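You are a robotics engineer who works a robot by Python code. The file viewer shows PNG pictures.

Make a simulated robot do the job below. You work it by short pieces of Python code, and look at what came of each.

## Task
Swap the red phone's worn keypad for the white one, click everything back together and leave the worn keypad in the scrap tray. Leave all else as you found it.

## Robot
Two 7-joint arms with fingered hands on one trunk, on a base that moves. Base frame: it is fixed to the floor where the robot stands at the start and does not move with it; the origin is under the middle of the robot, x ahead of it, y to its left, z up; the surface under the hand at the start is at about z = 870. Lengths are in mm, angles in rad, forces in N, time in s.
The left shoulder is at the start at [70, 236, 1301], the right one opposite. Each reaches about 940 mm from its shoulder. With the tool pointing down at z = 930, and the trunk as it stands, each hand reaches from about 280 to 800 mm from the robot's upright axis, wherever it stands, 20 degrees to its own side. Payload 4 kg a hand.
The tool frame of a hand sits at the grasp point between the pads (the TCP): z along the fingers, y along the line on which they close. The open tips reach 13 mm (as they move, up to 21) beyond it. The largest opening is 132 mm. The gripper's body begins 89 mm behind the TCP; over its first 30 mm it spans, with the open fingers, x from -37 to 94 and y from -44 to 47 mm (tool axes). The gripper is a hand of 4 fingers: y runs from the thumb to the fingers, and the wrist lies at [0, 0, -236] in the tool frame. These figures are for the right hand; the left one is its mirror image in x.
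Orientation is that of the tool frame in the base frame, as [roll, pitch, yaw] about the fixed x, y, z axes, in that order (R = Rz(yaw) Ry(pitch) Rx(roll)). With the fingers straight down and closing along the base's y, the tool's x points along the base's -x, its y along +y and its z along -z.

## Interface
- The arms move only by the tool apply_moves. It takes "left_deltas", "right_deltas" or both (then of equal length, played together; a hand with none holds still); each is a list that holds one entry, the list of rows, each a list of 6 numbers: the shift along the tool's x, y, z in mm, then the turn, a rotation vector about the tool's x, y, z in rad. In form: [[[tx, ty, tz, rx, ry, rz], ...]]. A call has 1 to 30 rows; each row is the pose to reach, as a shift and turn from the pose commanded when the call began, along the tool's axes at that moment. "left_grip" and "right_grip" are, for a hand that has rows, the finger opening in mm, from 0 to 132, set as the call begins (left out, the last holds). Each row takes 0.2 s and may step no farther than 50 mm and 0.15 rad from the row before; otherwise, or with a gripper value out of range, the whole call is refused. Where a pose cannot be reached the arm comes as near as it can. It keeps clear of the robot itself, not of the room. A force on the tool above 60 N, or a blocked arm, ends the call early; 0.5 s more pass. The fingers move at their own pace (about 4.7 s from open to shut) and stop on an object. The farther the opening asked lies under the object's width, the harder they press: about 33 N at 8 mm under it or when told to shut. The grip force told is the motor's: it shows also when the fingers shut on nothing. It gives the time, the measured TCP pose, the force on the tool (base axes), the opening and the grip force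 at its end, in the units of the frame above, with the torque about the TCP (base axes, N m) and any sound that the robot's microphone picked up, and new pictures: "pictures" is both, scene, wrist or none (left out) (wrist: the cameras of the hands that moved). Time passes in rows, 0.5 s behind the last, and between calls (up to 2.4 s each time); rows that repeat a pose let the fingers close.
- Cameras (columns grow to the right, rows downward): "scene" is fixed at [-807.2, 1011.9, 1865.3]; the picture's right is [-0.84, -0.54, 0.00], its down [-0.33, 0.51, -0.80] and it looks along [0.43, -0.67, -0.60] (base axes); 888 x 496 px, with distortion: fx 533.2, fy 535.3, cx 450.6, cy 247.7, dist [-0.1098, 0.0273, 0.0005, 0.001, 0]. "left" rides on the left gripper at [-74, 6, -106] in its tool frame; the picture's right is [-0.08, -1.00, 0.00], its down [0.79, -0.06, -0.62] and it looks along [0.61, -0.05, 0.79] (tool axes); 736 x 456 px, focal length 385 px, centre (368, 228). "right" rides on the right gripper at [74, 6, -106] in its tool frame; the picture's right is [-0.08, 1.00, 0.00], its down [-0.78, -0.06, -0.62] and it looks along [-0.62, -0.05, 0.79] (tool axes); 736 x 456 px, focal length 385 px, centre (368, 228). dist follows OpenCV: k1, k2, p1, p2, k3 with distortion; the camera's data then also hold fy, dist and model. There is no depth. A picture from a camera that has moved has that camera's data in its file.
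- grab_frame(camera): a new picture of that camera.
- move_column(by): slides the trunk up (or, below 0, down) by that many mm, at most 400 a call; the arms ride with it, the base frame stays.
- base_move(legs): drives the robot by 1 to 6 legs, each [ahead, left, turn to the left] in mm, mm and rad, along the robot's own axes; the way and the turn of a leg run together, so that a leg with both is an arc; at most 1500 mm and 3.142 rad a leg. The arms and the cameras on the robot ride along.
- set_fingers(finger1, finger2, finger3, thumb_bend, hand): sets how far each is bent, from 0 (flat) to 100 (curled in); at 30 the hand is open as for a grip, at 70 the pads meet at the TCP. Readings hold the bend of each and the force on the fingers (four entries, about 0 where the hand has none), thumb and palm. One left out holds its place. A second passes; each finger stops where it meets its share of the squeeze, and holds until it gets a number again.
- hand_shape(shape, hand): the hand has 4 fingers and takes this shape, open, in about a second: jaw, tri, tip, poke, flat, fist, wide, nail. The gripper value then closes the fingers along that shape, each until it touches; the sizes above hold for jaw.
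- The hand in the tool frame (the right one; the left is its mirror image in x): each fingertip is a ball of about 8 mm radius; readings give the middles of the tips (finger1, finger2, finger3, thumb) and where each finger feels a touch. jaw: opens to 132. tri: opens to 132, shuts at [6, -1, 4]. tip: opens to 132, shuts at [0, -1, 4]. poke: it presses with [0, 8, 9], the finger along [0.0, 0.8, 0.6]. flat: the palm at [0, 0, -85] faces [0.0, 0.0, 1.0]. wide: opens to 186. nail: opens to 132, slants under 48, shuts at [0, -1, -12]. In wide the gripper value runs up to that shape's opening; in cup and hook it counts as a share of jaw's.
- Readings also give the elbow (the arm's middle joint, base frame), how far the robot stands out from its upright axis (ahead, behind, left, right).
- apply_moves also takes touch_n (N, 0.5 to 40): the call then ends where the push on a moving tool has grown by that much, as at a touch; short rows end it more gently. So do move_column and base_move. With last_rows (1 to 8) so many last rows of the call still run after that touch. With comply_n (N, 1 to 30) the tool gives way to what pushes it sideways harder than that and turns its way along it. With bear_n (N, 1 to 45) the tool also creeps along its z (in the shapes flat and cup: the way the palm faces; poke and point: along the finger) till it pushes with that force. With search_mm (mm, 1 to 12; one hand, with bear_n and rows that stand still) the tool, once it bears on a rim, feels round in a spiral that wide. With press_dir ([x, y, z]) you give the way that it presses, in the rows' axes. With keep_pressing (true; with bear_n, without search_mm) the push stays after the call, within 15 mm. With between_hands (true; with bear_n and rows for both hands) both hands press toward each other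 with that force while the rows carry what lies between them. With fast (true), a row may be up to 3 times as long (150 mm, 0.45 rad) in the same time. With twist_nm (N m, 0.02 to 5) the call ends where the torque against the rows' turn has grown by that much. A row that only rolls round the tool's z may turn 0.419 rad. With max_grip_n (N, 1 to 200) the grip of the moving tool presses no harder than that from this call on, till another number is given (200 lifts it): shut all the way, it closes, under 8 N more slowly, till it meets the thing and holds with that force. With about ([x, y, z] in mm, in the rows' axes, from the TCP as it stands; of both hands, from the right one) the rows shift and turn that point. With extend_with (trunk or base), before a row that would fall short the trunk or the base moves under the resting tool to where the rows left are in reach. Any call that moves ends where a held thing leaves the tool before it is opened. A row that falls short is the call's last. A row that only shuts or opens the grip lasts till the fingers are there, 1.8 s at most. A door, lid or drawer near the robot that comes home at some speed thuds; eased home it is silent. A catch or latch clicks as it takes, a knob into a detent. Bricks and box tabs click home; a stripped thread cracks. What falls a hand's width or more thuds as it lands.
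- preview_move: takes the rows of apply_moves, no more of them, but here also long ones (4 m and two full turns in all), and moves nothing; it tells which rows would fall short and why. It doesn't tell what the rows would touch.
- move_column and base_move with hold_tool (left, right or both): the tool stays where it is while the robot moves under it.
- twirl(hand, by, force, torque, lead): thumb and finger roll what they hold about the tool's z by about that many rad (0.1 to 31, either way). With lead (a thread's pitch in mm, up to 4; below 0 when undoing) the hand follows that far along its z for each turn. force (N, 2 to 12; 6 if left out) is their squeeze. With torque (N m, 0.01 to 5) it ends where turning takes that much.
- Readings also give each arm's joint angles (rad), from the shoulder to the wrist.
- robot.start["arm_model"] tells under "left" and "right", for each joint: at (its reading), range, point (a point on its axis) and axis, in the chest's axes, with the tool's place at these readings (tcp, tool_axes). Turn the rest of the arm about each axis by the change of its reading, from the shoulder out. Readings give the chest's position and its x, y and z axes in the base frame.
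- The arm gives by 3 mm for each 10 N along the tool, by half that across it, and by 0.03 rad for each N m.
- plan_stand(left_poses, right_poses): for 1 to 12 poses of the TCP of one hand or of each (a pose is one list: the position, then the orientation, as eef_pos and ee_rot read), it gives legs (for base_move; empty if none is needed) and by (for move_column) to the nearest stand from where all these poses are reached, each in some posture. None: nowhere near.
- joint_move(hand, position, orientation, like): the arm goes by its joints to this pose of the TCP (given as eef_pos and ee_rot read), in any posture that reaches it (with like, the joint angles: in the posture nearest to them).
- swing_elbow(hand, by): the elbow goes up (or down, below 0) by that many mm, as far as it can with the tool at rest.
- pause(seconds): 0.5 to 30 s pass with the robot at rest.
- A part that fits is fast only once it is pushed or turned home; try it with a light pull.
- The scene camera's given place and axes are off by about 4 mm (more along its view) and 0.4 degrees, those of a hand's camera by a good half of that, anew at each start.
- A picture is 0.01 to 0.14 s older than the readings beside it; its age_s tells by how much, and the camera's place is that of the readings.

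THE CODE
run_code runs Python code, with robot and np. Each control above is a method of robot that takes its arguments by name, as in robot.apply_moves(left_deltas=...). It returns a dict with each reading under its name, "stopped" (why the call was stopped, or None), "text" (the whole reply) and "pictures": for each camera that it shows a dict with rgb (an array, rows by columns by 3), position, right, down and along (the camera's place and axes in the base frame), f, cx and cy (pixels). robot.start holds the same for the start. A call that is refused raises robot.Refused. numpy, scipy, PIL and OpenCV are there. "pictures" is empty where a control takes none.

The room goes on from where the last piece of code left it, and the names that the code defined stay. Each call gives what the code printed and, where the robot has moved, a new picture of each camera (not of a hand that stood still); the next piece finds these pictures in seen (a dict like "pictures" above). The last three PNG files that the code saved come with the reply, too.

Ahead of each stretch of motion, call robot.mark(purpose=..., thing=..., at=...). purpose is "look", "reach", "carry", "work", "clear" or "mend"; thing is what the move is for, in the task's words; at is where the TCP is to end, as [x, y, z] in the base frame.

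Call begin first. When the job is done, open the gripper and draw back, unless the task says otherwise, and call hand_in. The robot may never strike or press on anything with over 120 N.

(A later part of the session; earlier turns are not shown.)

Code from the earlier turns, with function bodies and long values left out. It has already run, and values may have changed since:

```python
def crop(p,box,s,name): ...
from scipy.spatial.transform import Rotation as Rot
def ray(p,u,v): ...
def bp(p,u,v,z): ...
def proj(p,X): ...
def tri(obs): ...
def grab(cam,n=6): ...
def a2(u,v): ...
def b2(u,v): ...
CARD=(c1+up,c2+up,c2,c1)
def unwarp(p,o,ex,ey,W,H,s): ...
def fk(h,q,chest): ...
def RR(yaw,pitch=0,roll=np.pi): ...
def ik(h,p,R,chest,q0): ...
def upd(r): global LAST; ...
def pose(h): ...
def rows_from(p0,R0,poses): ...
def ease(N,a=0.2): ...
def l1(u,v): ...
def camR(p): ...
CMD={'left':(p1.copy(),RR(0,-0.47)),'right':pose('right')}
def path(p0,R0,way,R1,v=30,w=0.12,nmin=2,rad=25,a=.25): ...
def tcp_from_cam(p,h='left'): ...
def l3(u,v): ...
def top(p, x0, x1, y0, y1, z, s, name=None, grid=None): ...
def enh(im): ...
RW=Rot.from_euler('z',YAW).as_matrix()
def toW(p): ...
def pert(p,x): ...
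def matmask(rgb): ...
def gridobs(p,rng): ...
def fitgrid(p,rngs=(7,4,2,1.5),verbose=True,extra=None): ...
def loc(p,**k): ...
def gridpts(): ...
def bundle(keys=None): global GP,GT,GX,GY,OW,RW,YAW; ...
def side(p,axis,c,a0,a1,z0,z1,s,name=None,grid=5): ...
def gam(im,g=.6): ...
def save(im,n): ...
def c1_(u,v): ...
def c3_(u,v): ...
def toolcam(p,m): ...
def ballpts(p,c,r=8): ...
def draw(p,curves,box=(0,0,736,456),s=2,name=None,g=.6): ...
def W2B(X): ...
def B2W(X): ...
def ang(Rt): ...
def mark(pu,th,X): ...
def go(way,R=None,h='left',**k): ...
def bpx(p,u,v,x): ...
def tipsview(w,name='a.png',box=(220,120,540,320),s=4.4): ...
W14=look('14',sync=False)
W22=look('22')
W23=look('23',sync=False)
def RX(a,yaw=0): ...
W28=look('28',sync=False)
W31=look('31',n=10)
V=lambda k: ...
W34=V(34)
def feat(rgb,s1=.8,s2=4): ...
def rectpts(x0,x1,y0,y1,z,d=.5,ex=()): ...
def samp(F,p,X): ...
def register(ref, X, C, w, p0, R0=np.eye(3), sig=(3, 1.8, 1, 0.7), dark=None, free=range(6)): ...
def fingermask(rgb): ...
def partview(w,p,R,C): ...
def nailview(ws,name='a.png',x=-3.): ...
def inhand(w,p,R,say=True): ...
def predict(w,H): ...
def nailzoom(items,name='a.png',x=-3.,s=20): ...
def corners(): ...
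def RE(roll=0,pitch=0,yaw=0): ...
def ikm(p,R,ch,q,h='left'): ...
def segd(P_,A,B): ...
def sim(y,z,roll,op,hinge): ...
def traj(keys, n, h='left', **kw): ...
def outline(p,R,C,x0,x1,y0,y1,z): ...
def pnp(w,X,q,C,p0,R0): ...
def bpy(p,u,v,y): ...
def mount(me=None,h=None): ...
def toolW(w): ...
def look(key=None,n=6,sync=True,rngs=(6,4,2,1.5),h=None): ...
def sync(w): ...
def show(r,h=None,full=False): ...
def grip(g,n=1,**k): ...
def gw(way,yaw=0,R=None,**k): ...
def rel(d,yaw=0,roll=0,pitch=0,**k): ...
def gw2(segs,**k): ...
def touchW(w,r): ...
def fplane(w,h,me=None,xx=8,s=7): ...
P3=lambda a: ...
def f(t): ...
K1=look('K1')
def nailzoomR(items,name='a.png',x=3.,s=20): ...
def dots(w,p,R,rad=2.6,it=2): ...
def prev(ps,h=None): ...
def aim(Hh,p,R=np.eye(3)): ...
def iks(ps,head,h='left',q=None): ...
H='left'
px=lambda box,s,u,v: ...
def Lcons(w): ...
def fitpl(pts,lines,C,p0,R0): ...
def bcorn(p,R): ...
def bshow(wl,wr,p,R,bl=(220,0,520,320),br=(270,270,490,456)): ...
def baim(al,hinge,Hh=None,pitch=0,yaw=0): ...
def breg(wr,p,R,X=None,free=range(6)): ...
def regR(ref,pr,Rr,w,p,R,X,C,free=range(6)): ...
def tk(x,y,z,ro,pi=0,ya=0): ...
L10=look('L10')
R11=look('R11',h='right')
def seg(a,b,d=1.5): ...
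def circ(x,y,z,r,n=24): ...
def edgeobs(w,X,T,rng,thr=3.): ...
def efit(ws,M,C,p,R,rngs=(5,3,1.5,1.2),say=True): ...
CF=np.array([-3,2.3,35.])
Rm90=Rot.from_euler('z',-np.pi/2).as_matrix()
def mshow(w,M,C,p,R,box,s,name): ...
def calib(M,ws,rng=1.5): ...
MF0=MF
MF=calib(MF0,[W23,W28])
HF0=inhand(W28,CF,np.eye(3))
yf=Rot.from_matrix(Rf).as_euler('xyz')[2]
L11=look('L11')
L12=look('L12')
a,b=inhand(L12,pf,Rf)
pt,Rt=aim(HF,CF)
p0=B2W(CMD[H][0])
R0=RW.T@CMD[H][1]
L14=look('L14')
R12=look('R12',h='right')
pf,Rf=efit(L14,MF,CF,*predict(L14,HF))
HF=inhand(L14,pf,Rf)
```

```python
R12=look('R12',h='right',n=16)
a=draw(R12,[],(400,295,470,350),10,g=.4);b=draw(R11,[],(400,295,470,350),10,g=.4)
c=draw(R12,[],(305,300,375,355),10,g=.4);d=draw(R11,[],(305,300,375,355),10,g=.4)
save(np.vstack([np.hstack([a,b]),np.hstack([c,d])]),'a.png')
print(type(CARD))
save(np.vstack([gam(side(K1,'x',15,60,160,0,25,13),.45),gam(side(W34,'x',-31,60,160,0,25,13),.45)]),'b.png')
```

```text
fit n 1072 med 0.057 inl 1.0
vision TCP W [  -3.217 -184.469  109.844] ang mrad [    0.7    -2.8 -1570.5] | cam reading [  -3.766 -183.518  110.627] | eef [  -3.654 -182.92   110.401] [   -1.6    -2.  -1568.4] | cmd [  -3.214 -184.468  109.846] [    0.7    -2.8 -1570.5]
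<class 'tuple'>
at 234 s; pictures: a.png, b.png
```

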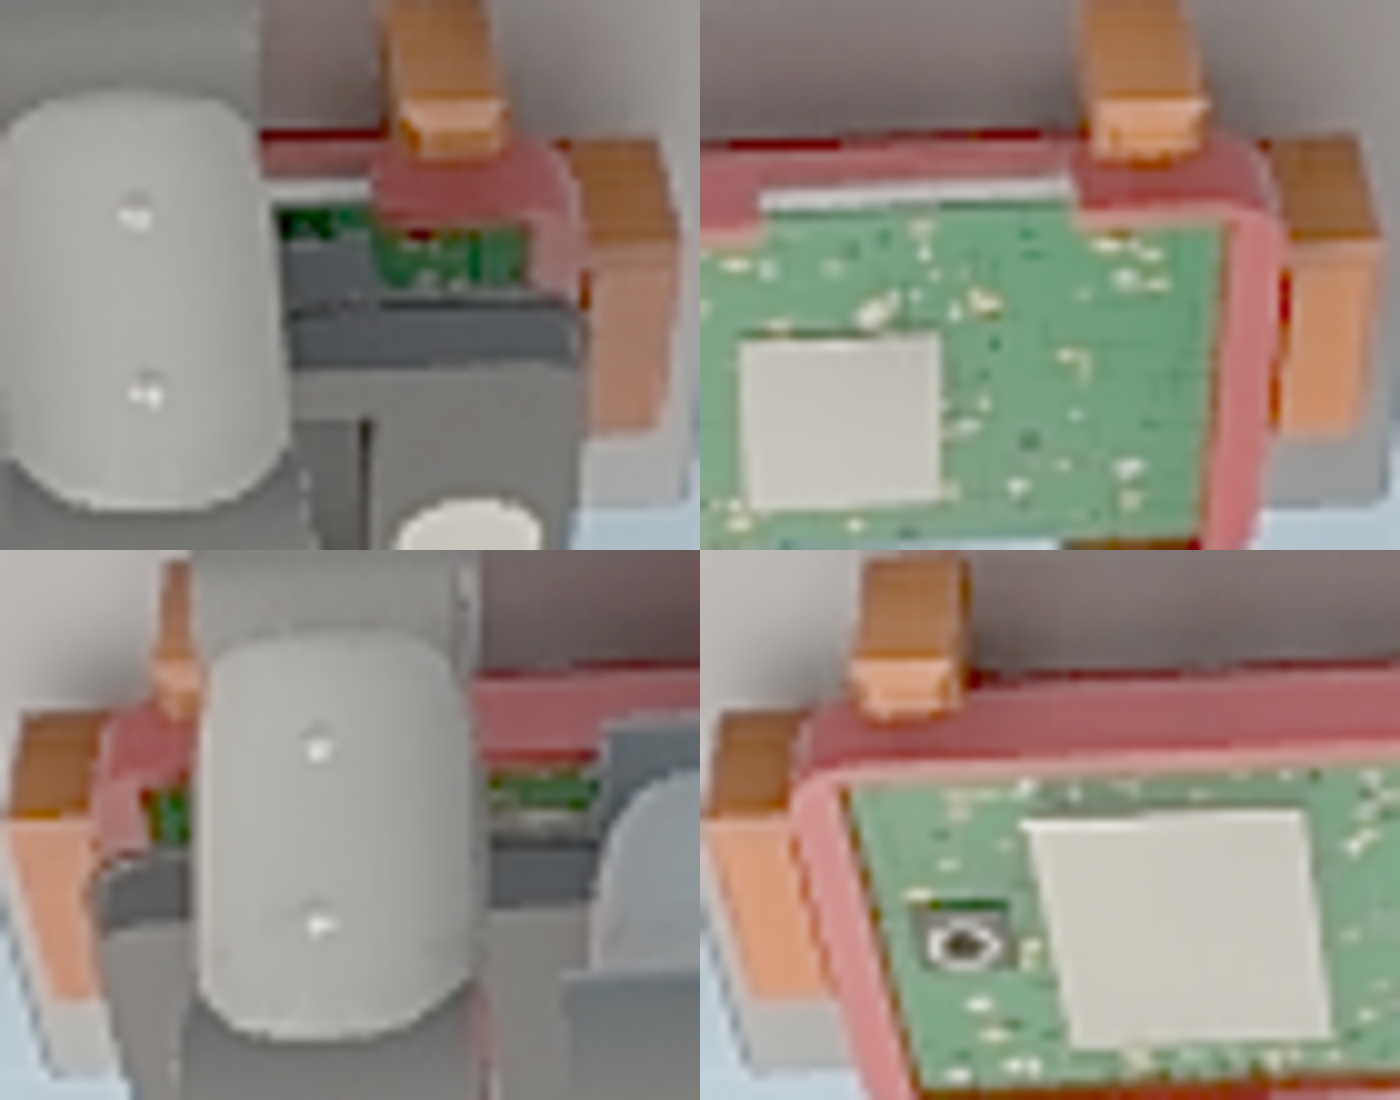

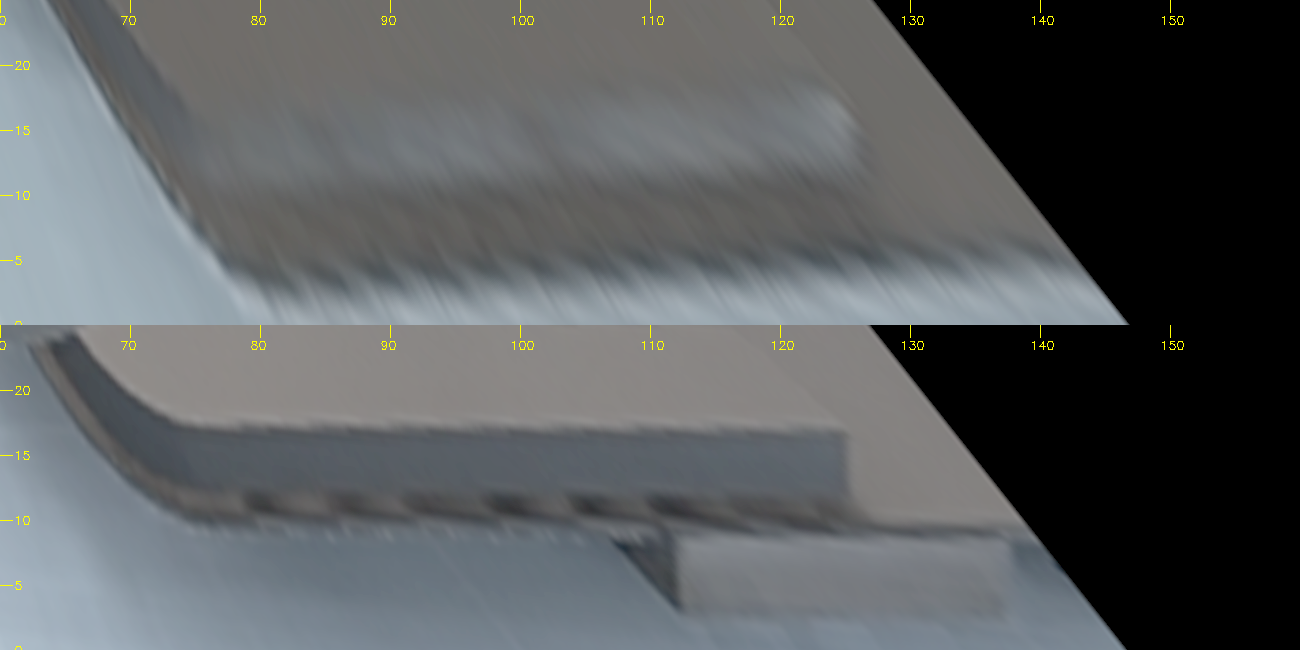

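```python
def fl(key,show_=True):
    global pf,Rf,HF
    w=look(key);pf,Rf=efit(w,MF,CF,*predict(w,HF));HF=inhand(w,pf,Rf)
    if show_:
        wr=dict(R12);wr['rgb']=grab('right',8)['rgb'];mshow(wr,MF,CF,pf,Rf,(300,280,480,390),7.5,'b.png')
    return w
r=rel([-.2,-1.55,-1.2],roll=.021,pitch=-.003,nmin=2)
L15=fl('L15')
```

```text
clock=235.2; stopped=None; wrist_force=[-0.5, -0.1, -0.6]; torque=[0.0, -0.02, 0.02]; grip_width=35.7; grasp_force=20.6; finger forces=[0.0, 17.3, 0.0, 0.0, 17.2, 0.0]; fingertips=[[-22.6, 90.4, -1.6], [0.3, 25.8, -11.5], [22.8, 85.7, 1.1], [-0.2, -29.3, -11.8]]; touch=[None, [-0.9, 21.1, -3.2], None, [1.6, -23.4, -1.5]] eefW [ 1.135  2.057 34.901]
   cmd [657.265 180.891 912.411]
fit n 533 med 0.05 inl 0.99
vision TCP W [ 1.642  1.541 35.063] ang mrad [29.8 -5.  -0.1] | cam reading [ 1.621  1.777 34.825] | eef [ 1.135  2.057 34.901] [29.6 -6.  -2.4] | cmd [ 1.922  2.512 34.813] [29.1 -3.2  0.3]
efit [-3.155  1.703 39.48 ] [ 6.1 -3.1 -0.2] n 174 of 180 med 0.11
   in hand [-4.775 -0.294 -4.434] [-23.8   1.9  -0.1]
at 235 s; pictures: scene, b.png
```

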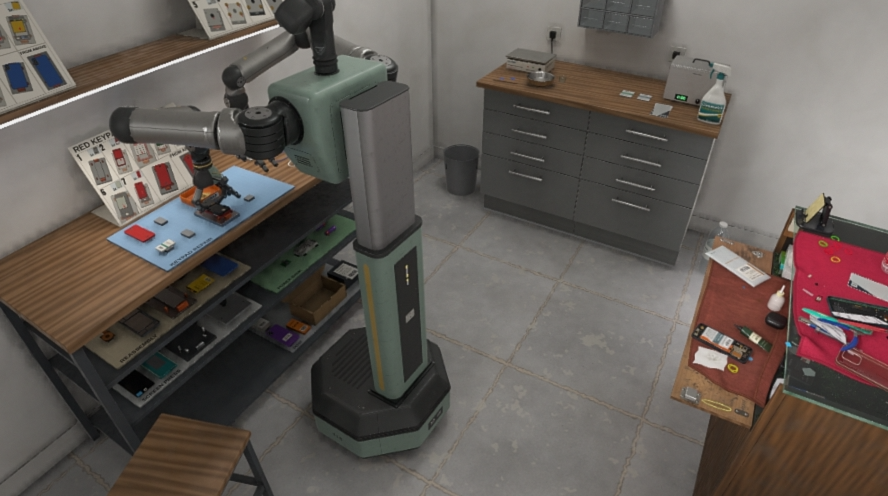

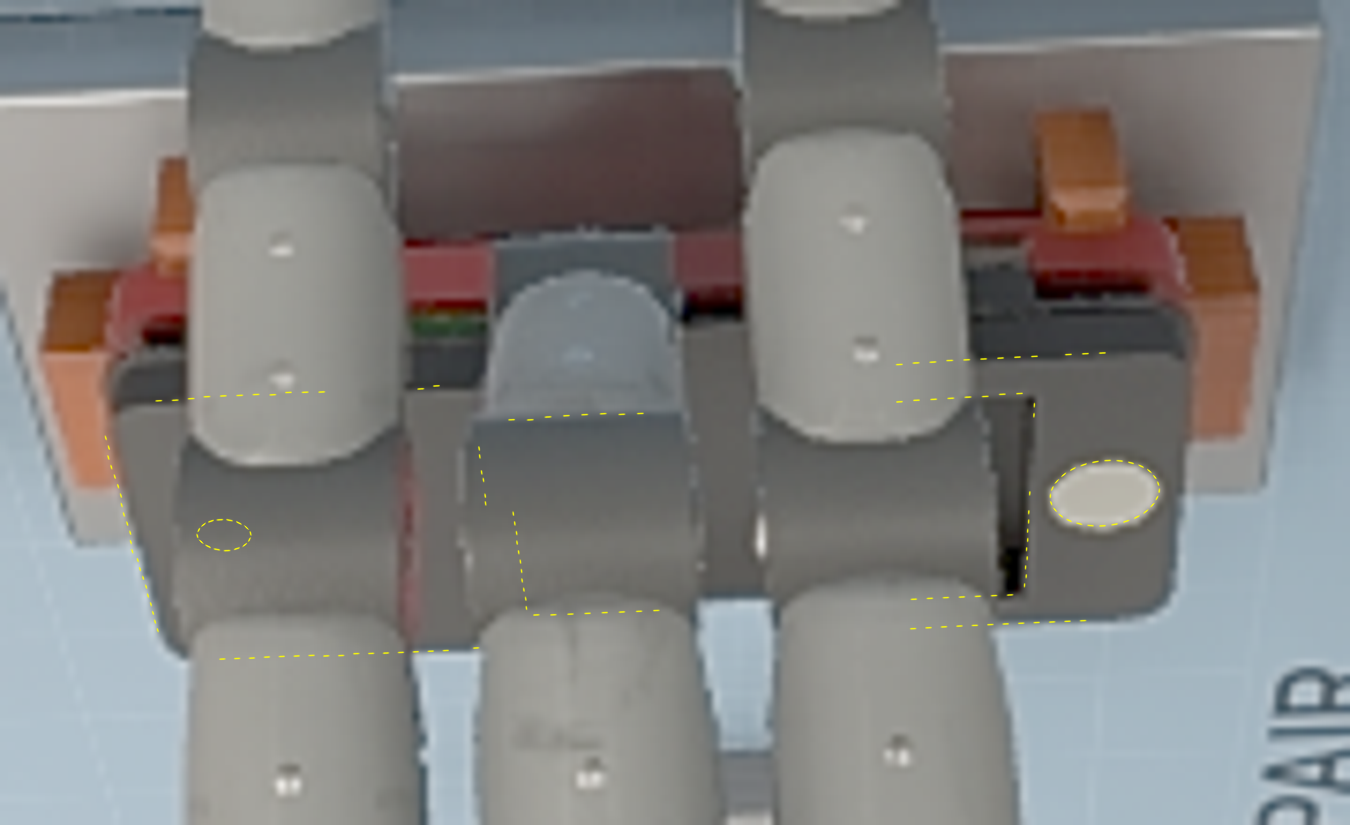

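```python
r=rel([0.05,.35,-2.0],nmin=2)
L16=fl('L16')
```

```text
clock=235.9; stopped=None; wrist_force=[0.8, 0.3, 0.7]; torque=[0.0, 0.02, -0.04]; grip_width=35.7; grasp_force=20.0; finger forces=[0.0, 17.7, 0.0, 0.0, 17.5, 0.0]; fingertips=[[-22.6, 90.4, -1.6], [0.0, 27.3, -10.6], [22.7, 83.6, 0.9], [-0.2, -29.3, -11.8]]; touch=[None, [0.8, 21.8, -3.0], None, [1.5, -23.3, -3.1]] eefW [ 0.926  1.867 35.301]
   cmd [657.064 180.26  910.661]
fit n 519 med 0.053 inl 0.99
vision TCP W [ 1.245  2.114 33.63 ] ang mrad [29.6 -5.5  0.3] | cam reading [ 1.142  2.213 33.762] | eef [ 0.926  1.867 35.301] [29.6 -6.  -0.4] | cmd [ 1.692  1.891 33.063] [29.8 -5.  -0.1]
efit [-3.511  1.91  37.976] [21.6 -5.1 -0. ] n 174 of 180 med 0.09
   in hand [-4.732  0.073 -4.376] [-8.   0.5 -0.3]
at 236 s; pictures: scene, b.png
```

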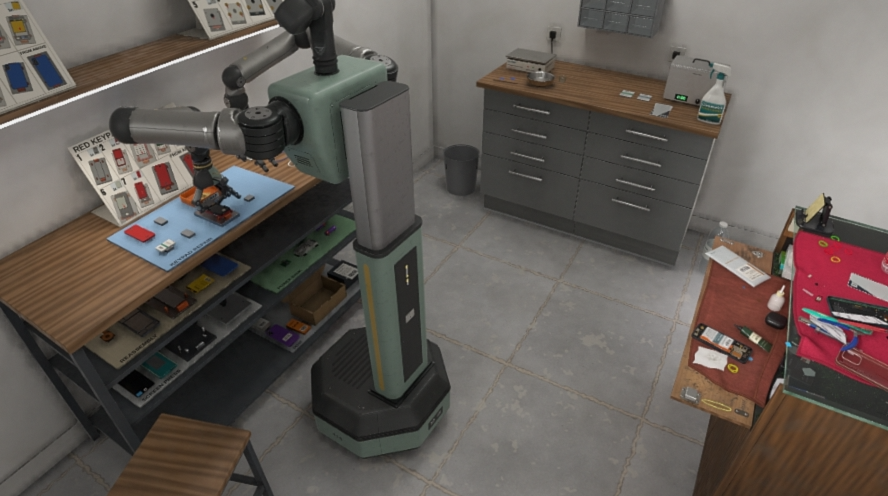

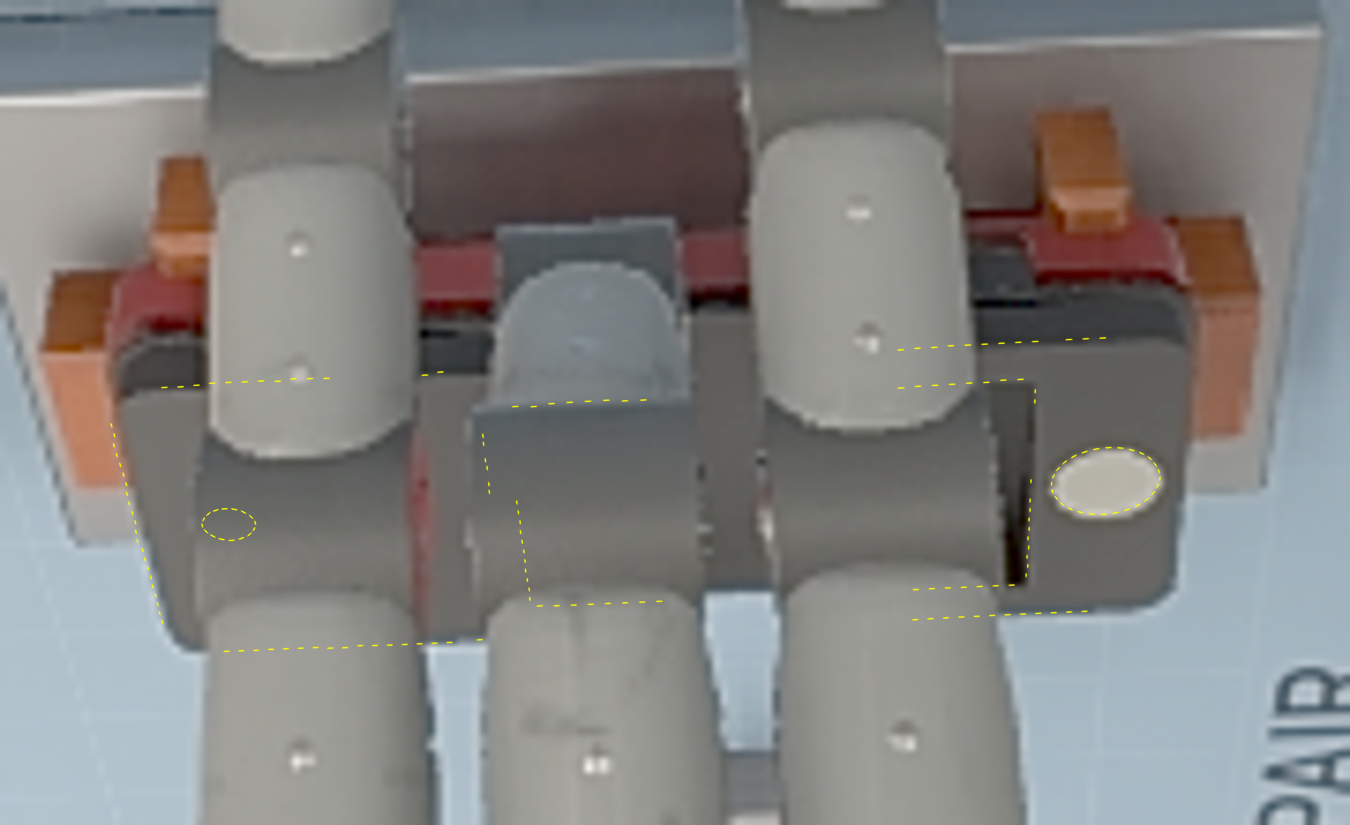

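```python
r=rel([[.35,.15,-1.2],[.35,.15,-4.0]],roll=-.014,pitch=.003,v=1.2,rad=.6,touch_n=4)
L17=fl('L17')
```

```text
clock=237.4; stopped=stopped in row 5 (left hand): the force on the tool changed by as much as was asked; the commanded pose now lies on the row's line, as far along as the tool got; wrist_force=[-0.3, -0.8, -0.7]; torque=[-0.13, -0.04, 0.01]; grip_width=35.9; grasp_force=20.1; finger forces=[0.1, 17.5, 0.0, 0.0, 16.8, 0.0]; fingertips=[[-22.6, 90.4, -1.6], [0.0, 27.3, -10.6], [22.7, 83.6, 0.9], [-0.2, -29.3, -11.8]]; touch=[None, [-0.3, 22.4, -2.7], None, [0.9, -22.9, -3.3]] eefW [ 0.735  2.076 31.901]
   EXTRA {'heard': 'snap', 'stopped in row 5 (left hand)': "the force on the tool changed by as much as was asked; the commanded pose now lies on the row's line, as far along as the tool got"}
   cmd [656.1 180.4 909.5]
fit n 508 med 0.052 inl 1.0
vision TCP W [ 1.708  2.145 30.807] ang mrad [21.3  1.2  0.2] | cam reading [ 2.252  3.503 30.572] | eef [ 0.735  2.076 31.901] [20.6  1.   0.6] | cmd [ 0.735  2.076 31.901] [20.6  1.   0.6]
efit [-3.067  2.149 35.35 ] [5.7 2.  0.2] n 177 of 180 med 0.11
   in hand [-4.78  -0.101 -4.537] [-15.6   0.9  -0. ]
at 237 s; pictures: scene, b.png
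```

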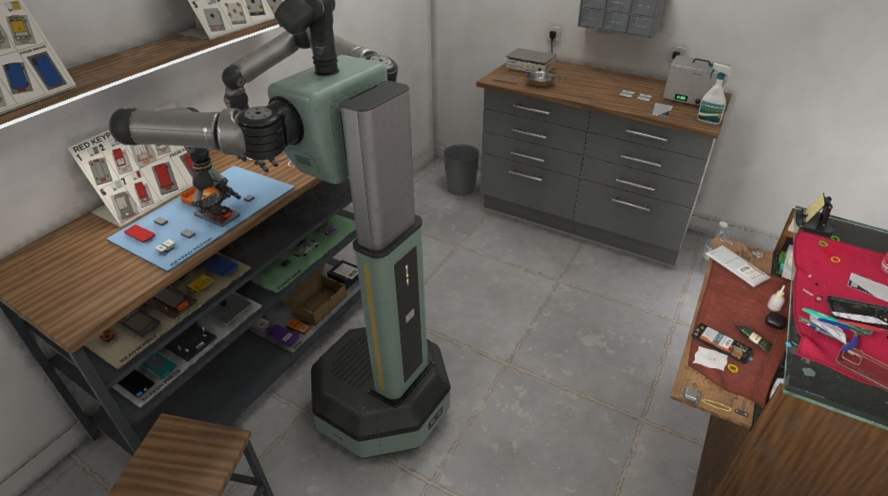

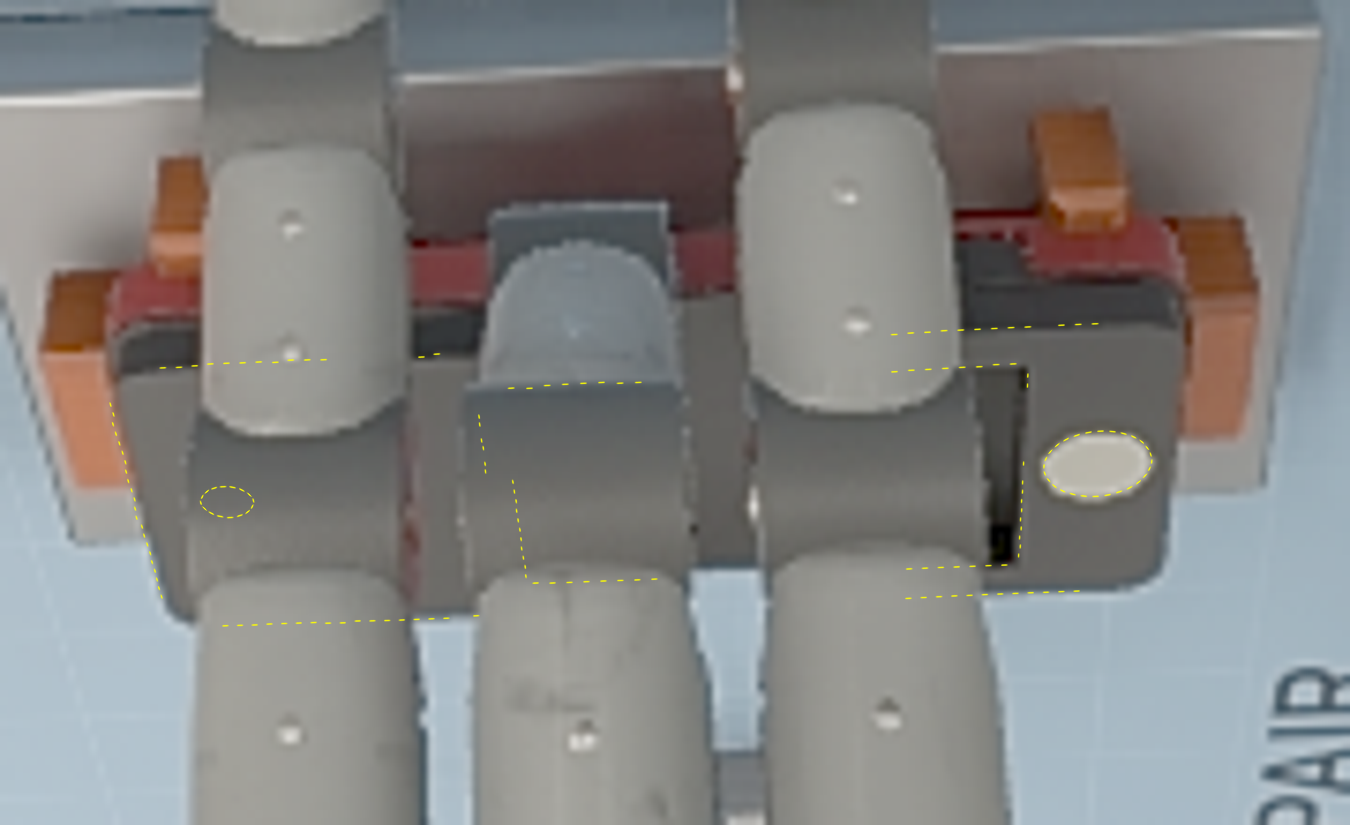

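```python
mark('work','black frame',[1.7,2.2,30])
r=rel([0,0,-2.8],nmin=2,hold=2)
w=look(None,sync=False);efit(w,MF,CF,CF.copy(),np.eye(3))
r=rel([0,0,3.3],nmin=3,hold=2)
L18=fl('L18')
```

```text
clock=238.2; stopped=None; wrist_force=[-1.6, -1.2, 6.1]; mean force=[-1.45, -0.52, 5.8]; torque=[-0.1, -0.01, 0.01]; grip_width=36.2; grasp_force=19.3; finger forces=[0.1, 19.3, 0.0, 0.0, 18.9, 0.0]; fingertips=[[-22.6, 90.4, -1.6], [0.3, 26.4, -11.0], [22.7, 83.6, 0.9], [-0.2, -29.3, -11.8]]; touch=[None, [-0.4, 22.5, -3.8], None, [0.8, -23.3, -3.2]] eefW [ 0.826  1.871 31.501]
   cmd [657.068 180.515 905.605]
fit n 511 med 0.051 inl 1.0
vision TCP W [ 1.74   1.915 30.367] ang mrad [22.2  0.   0.3] | cam reading [ 1.585  1.831 30.478] | eef [ 0.826  1.871 31.501] [22.6  0.   0.6] | cmd [ 1.708  2.145 28.007] [21.3  1.2  0.2]
efit [-3.039  2.174 35.329] [ 0.6  3.2 -0. ] n 178 of 180 med 0.1
clock=239.3; stopped=None; wrist_force=[2.8, -1.2, -3.7]; mean force=[2.9, -1.62, -2.54]; torque=[-0.14, 0.02, -0.04]; grip_width=35.6; grasp_force=20.0; finger forces=[0.1, 17.7, 0.0, 0.0, 16.0, 0.1]; fingertips=[[-22.6, 90.4, -1.6], [0.3, 26.4, -11.0], [22.7, 83.6, 0.9], [-0.2, -29.3, -11.8]]; touch=[None, [-0.7, 22.1, -2.7], None, [0.5, -23.4, -3.1]] eefW [ 0.726  1.876 31.801]
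   cmd [657.068 180.515 908.905]
fit n 513 med 0.057 inl 1.0
vision TCP W [ 1.675  1.908 30.679] ang mrad [21.9  1.   0.4] | cam reading [ 1.505  1.814 30.82 ] | eef [ 0.726  1.876 31.801] [22.6  0.   0.6] | cmd [ 1.708  2.145 31.307] [21.3  1.2  0.2]
efit [-3.092  2.187 35.393] [-1.1  1.8  0.3] n 177 of 180 med 0.11
   in hand [-4.772 -0.384 -4.701] [-23.    0.7  -0.1]
at 239 s; pictures: scene, b.png
```

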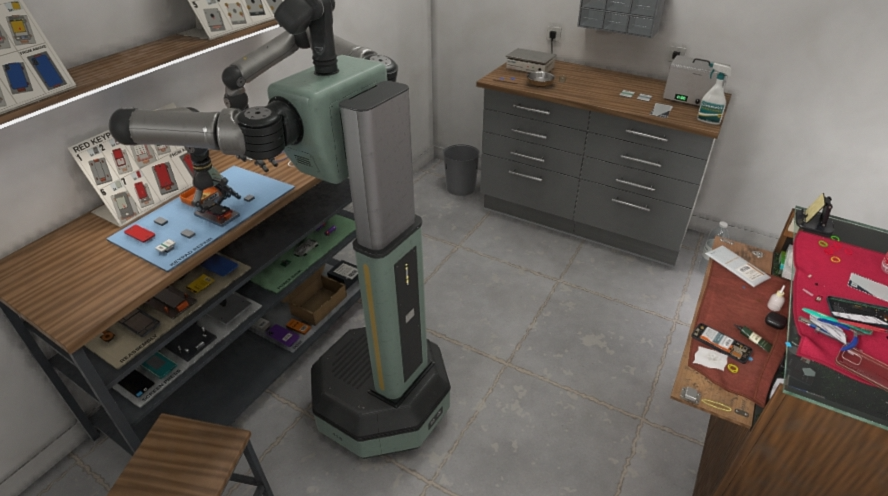

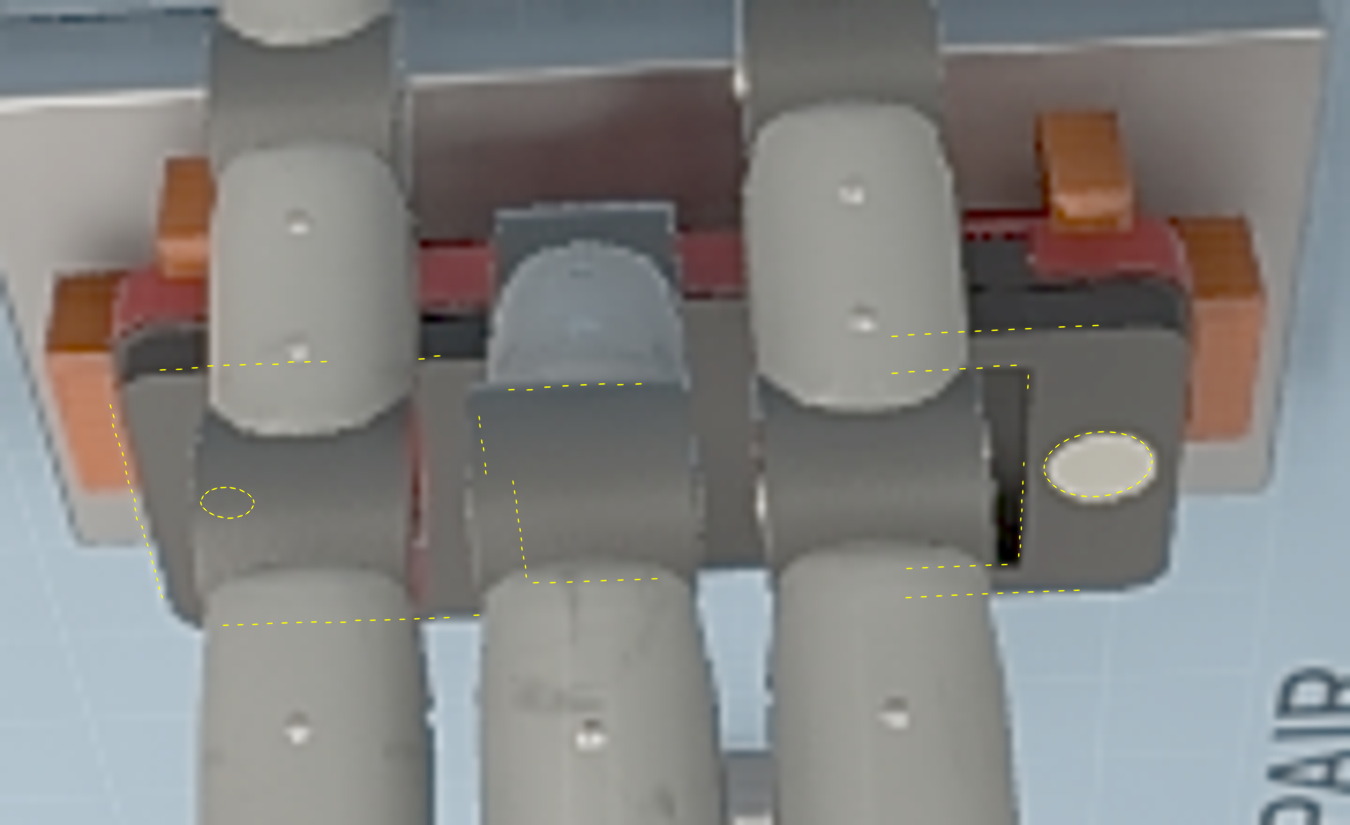

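```python
mark('clear','black frame',[1.7,2,55])
sync(L18);grip(46,1)
L19=look('L19',n=12);R13=look('R13',h='right')
efit(L19,MF,CF,CF.copy(),np.eye(3))
XF=np.vstack([rectpts(37,48,-4,9,35),rectpts(10.5,18,-14,19,35),rectpts(-57,-42.5,-6,11,35)])
for ref in(W28,W23): register(ref,XF,CF,L19,CF.copy(),sig=(1.5,1,.7),free=[0,1,2,4,5])
save(np.hstack([gam(top(w,-65,60,-32,37,35,8,grid=10),.5) for w in(W28,L19)]),'a.png')
print(W28['position'],L19['position'])
w2=fitgrid(W28,(2,1.5));print(w2['position'])
```

```text
clock=241.2; stopped=None; wrist_force=[0.8, -0.1, -0.1]; mean force=[0.33, -0.31, -0.03]; torque=[-0.01, 0.02, 0.02]; grip_width=47.8; grasp_force=0.1; finger forces=[0.1, 0.0, 0.0, 0.0, 0.0, 0.0]; fingertips=[[-22.7, 97.0, -7.1], [0.1, 30.9, -10.5], [23.0, 96.8, -6.1], [-0.3, -32.4, -12.4]] eefW [ 1.149  2.357 30.401]
fit n 542 med 0.049 inl 0.99
vision TCP W [ 1.084  1.941 30.817] ang mrad [21.7  1.9  0.2] | cam reading [ 0.853  2.527 30.043] | eef [ 1.149  2.357 30.401] [22.6  2.   0.6] | cmd [ 1.675  1.908 30.679] [21.9  1.   0.4]
fit n 1065 med 0.058 inl 1.0
vision TCP W [  -3.387 -184.485  109.871] ang mrad [    0.8    -2.7 -1570.3] | cam reading [  -3.973 -183.501  110.632] | eef [  -3.753 -182.915  110.501] [   -1.6    -2.  -1568.4] | cmd [  -3.217 -184.469  109.844] [    0.7    -2.8 -1570.5]
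efit [-3.076  2.204 35.394] [-3.3  2.8  0.2] n 176 of 180 med 0.1
reg [-3.026  2.241 35.196] [ 0.  -0.1 -0.3] res 0.13 1.0
reg [-3.023  2.245 35.312] [0.  1.8 0.3] res 0.15 1.0
[-71.205  -3.821 134.945] [-70.911  -6.357 135.271]
fit n 496 med 0.049 inl 1.0
[-71.234  -3.879 135.134]
at 241 s; pictures: scene, left, a.png
```

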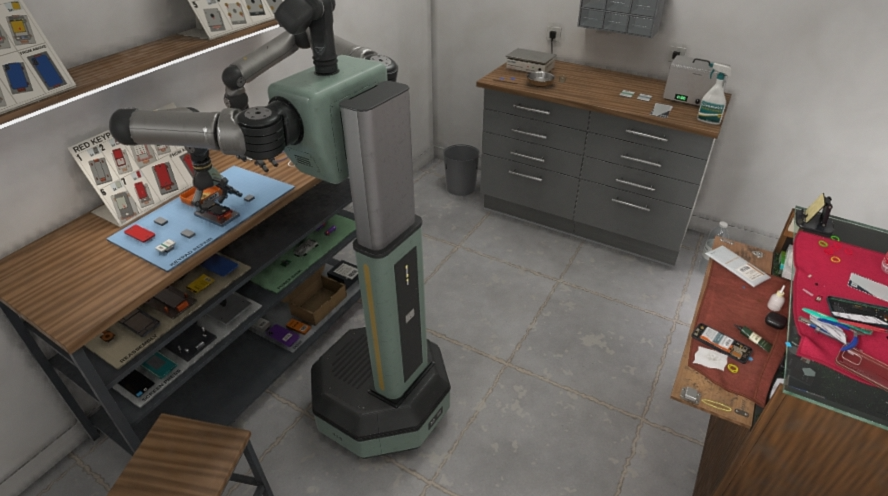

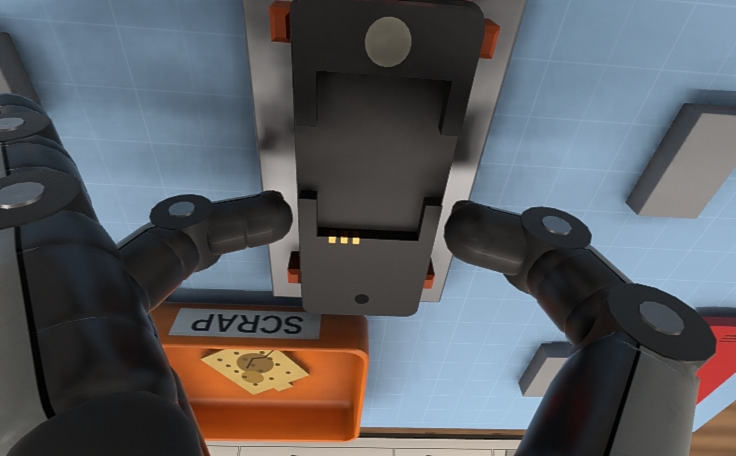

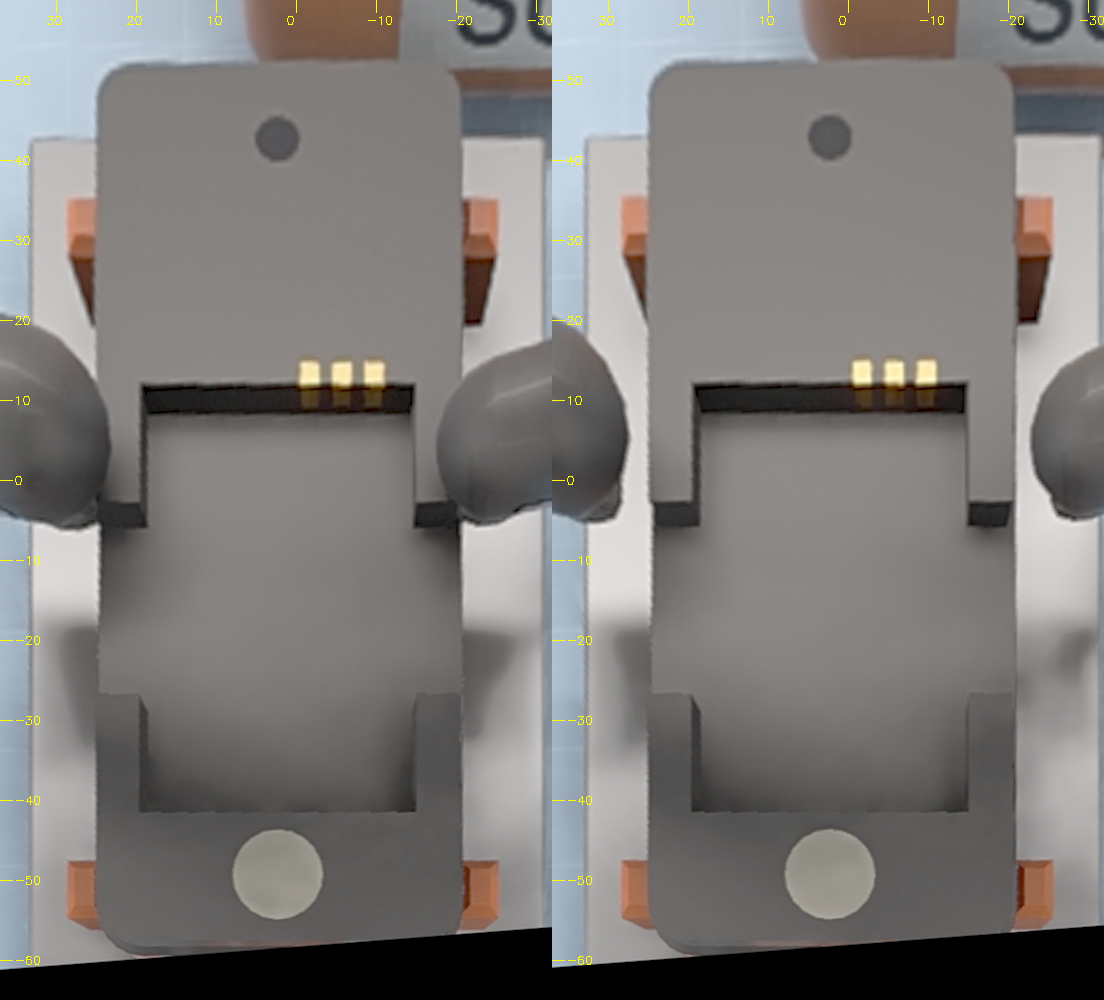

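```python
mark('reach','battery',[-7.5,212,9.8])
p0=B2W(CMD[H][0]);R0=RW.T@CMD[H][1]
r=gw2([(p0+[0,0,14],R0,10),([p0+[0,0,27],[-7.5,212,55],[-7.5,212,32]],-np.pi/2,24),([-7.5,212,17],-np.pi/2,7)],hold=0)
L20=look('L20');R14=look('R14',h='right')
W14f=fitgrid(W14,(2,1.5));CA=np.array([-14.85,2.3,35.1]);XA=rectpts(-40,10.6,-12.5,17,35.1)
pa,Ra=register(W14f,XA,CA,L20,np.array([-7.3,212,14.5]),Rm90,dark=None);inhand(L20,pa,Ra)
save(np.hstack([gam(top(w,-50,20,-25,30,35.1,10,grid=10),.7) for w in(W14f,partview(L20,pa,Ra,CA))]),'a.png')
draw(R14,[],(270,270,490,456),5.5,'b.png',g=.6)
```

```text
clock=245.4; stopped=None; wrist_force=[0.1, -0.2, -0.8]; torque=[-0.02, 0.0, 0.01]; grip_width=47.8; grasp_force=0.1; finger forces=[0.1, 0.0, 0.0, 0.0, 0.0, 0.0]; fingertips=[[-22.7, 101.9, -12.1], [0.1, 30.9, -10.5], [23.0, 102.1, -11.6], [-0.3, -32.4, -12.4]] eefW [ -7.668 213.393  18.001]
fit n 618 med 0.048 inl 1.0
vision TCP W [ -7.734 212.849  17.176] ang mrad [    1.9    -2.5 -1566.2] | cam reading [ -7.746 213.938  16.239] | eef [ -7.668 213.393  18.001] [    3.6    -1.  -1566.4] | cmd [ -7.5 212.   17. ] [    0.      0.  -1570.8]
fit n 1303 med 0.067 inl 0.99
vision TCP W [  -3.072 -184.227  109.794] ang mrad [    0.7    -3.1 -1570.5] | cam reading [  -3.66  -183.245  110.612] | eef [  -3.54  -182.625  110.401] [   -1.6    -2.  -1568.4] | cmd [  -3.387 -184.485  109.871] [    0.8    -2.7 -1570.3]
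fit n 534 med 0.046 inl 1.0
reg [ -7.174 212.676  14.573] [    0.5    -2.9 -1572.7] res 0.43 1.0
   in hand [ 0.169 -0.555  2.604] [-1.5 -0.4 -6.5]
at 245 s; pictures: scene, left, a.png, b.png
```

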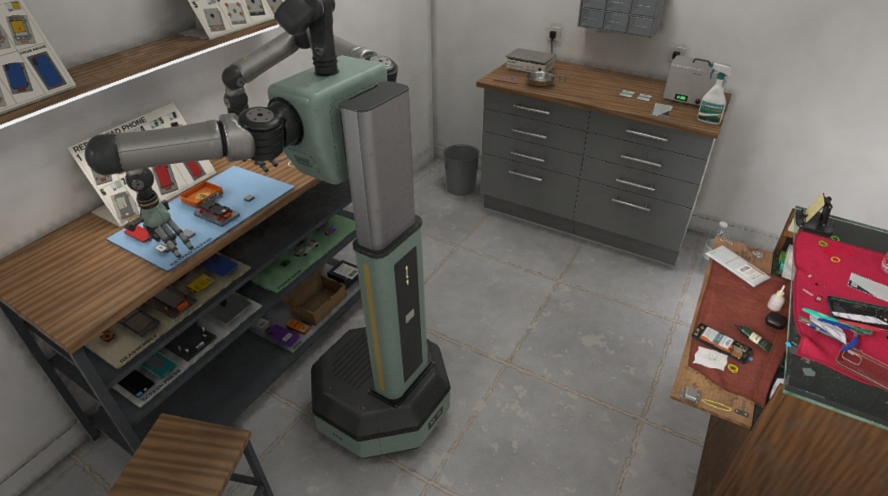

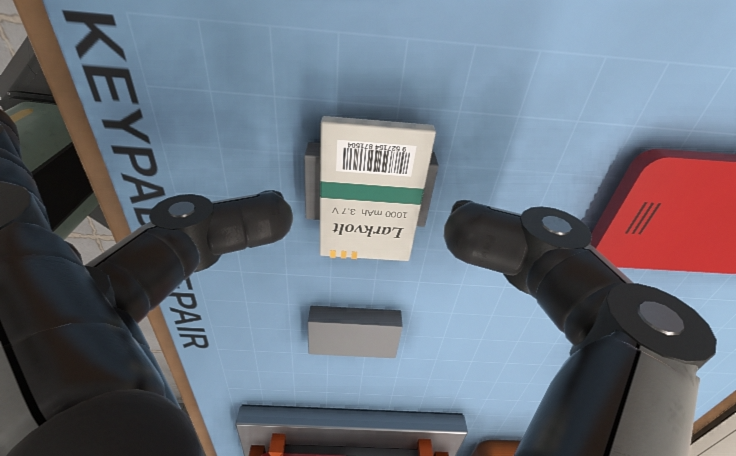

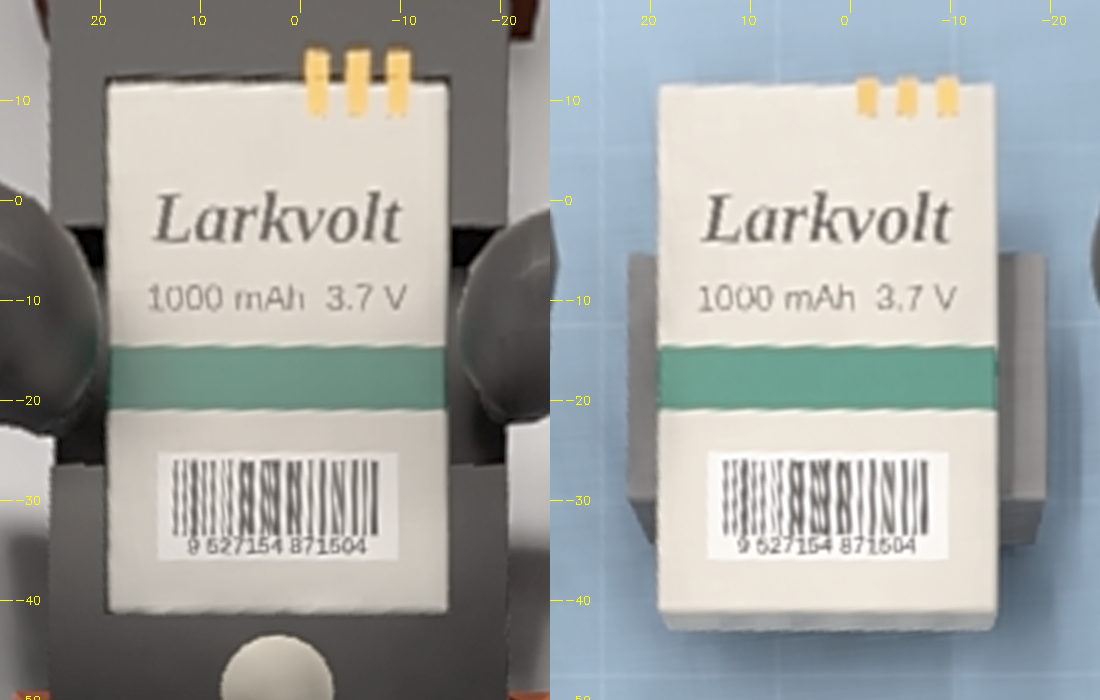

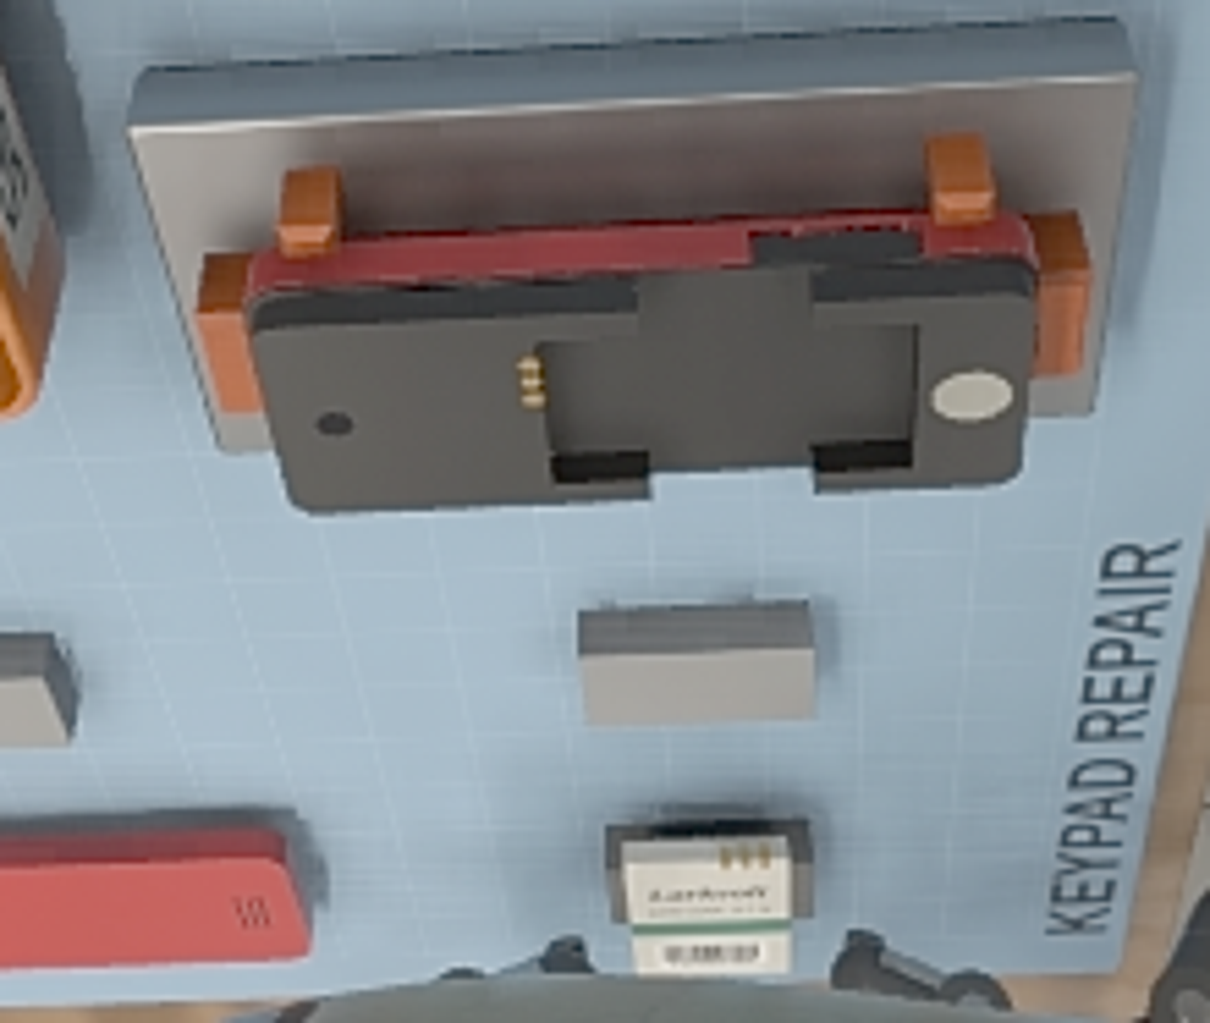

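```python
XA=rectpts(-38,6,-12,16.5,35.1)
def areg(w,p,R): return register(W14f,XA,CA,w,p,R,sig=(2.5,1.5,1),dark=None)
r=rel([.3,-.1,-8.0],yaw=-.005,v=2.5,nmin=3,grip=36)
L21=look('L21');pa,Ra=areg(L21,pa,Ra);a,b=inhand(L21,pa,Ra)
if abs(a[1])<1.3 and -6.3<a[2]<-4.5:
    r=grip(15,1,max_grip_n=11)
    L22=look('L22');pa,Ra=areg(L22,pa,Ra);HA=inhand(L22,pa,Ra)
    tipsview(L22,'a.png')
```

```text
clock=246.9; stopped=None; wrist_force=[0.2, 0.5, 0.9]; torque=[0.0, -0.01, 0.01]; grip_width=36.5; grasp_force=0.0; finger forces=[0.1, 0.1, 0.1, 0.1, 0.0, 0.0]; fingertips=[[-23.5, 101.1, -11.4], [-0.4, 26.5, -11.0], [23.7, 99.4, -10.6], [0.0, -26.7, -13.1]] eefW [ -7.715 212.394   9.301]
   cmd [638.164 390.467 886.775]
fit n 605 med 0.051 inl 0.99
vision TCP W [ -6.809 211.422   9.493] ang mrad [    1.7    -4.2 -1574.6] | cam reading [ -7.505 210.802   9.524] | eef [ -7.715 212.394   9.301] [    2.6    -4.  -1572.4] | cmd [ -7.434 212.749   9.176] [    1.9    -2.5 -1571.2]
reg [ -7.176 212.618  14.553] [    1.5     2.8 -1572.5] res 0.27 1.0
   in hand [-1.174  0.363 -5.065] [-0.2  7.   2.2]
clock=248.0; stopped=None; wrist_force=[0.4, 1.0, 1.6]; mean force=[-0.14, -0.04, 0.35]; torque=[0.0, -0.01, 0.0]; grip_width=28.1; grasp_force=11.0; finger forces=[0.0, 9.0, 0.0, 0.1, 7.9, 0.0]; fingertips=[[-22.5, 89.3, -1.2], [-0.1, 21.9, -11.0], [23.2, 94.1, -4.8], [0.2, -23.0, -12.7]]; touch=[None, [0.0, 16.8, -3.9], None, [0.2, -16.7, -3.6]] eefW [ -7.915 212.404   9.601]
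fit n 609 med 0.053 inl 0.99
vision TCP W [ -7.168 211.434   9.626] ang mrad [    2.     -4.  -1574.6] | cam reading [ -7.672 210.835   9.808] | eef [ -7.915 212.404   9.601] [    2.6    -4.  -1572.4] | cmd [ -6.809 211.422   9.493] [    1.7    -4.2 -1574.6]
reg [ -7.506 212.586  14.469] [    1.7     4.  -1574.2] res 0.42 1.0
   in hand [-1.131  0.333 -4.849] [-0.2  8.1  0.4]
at 248 s; pictures: scene, left, a.png
```

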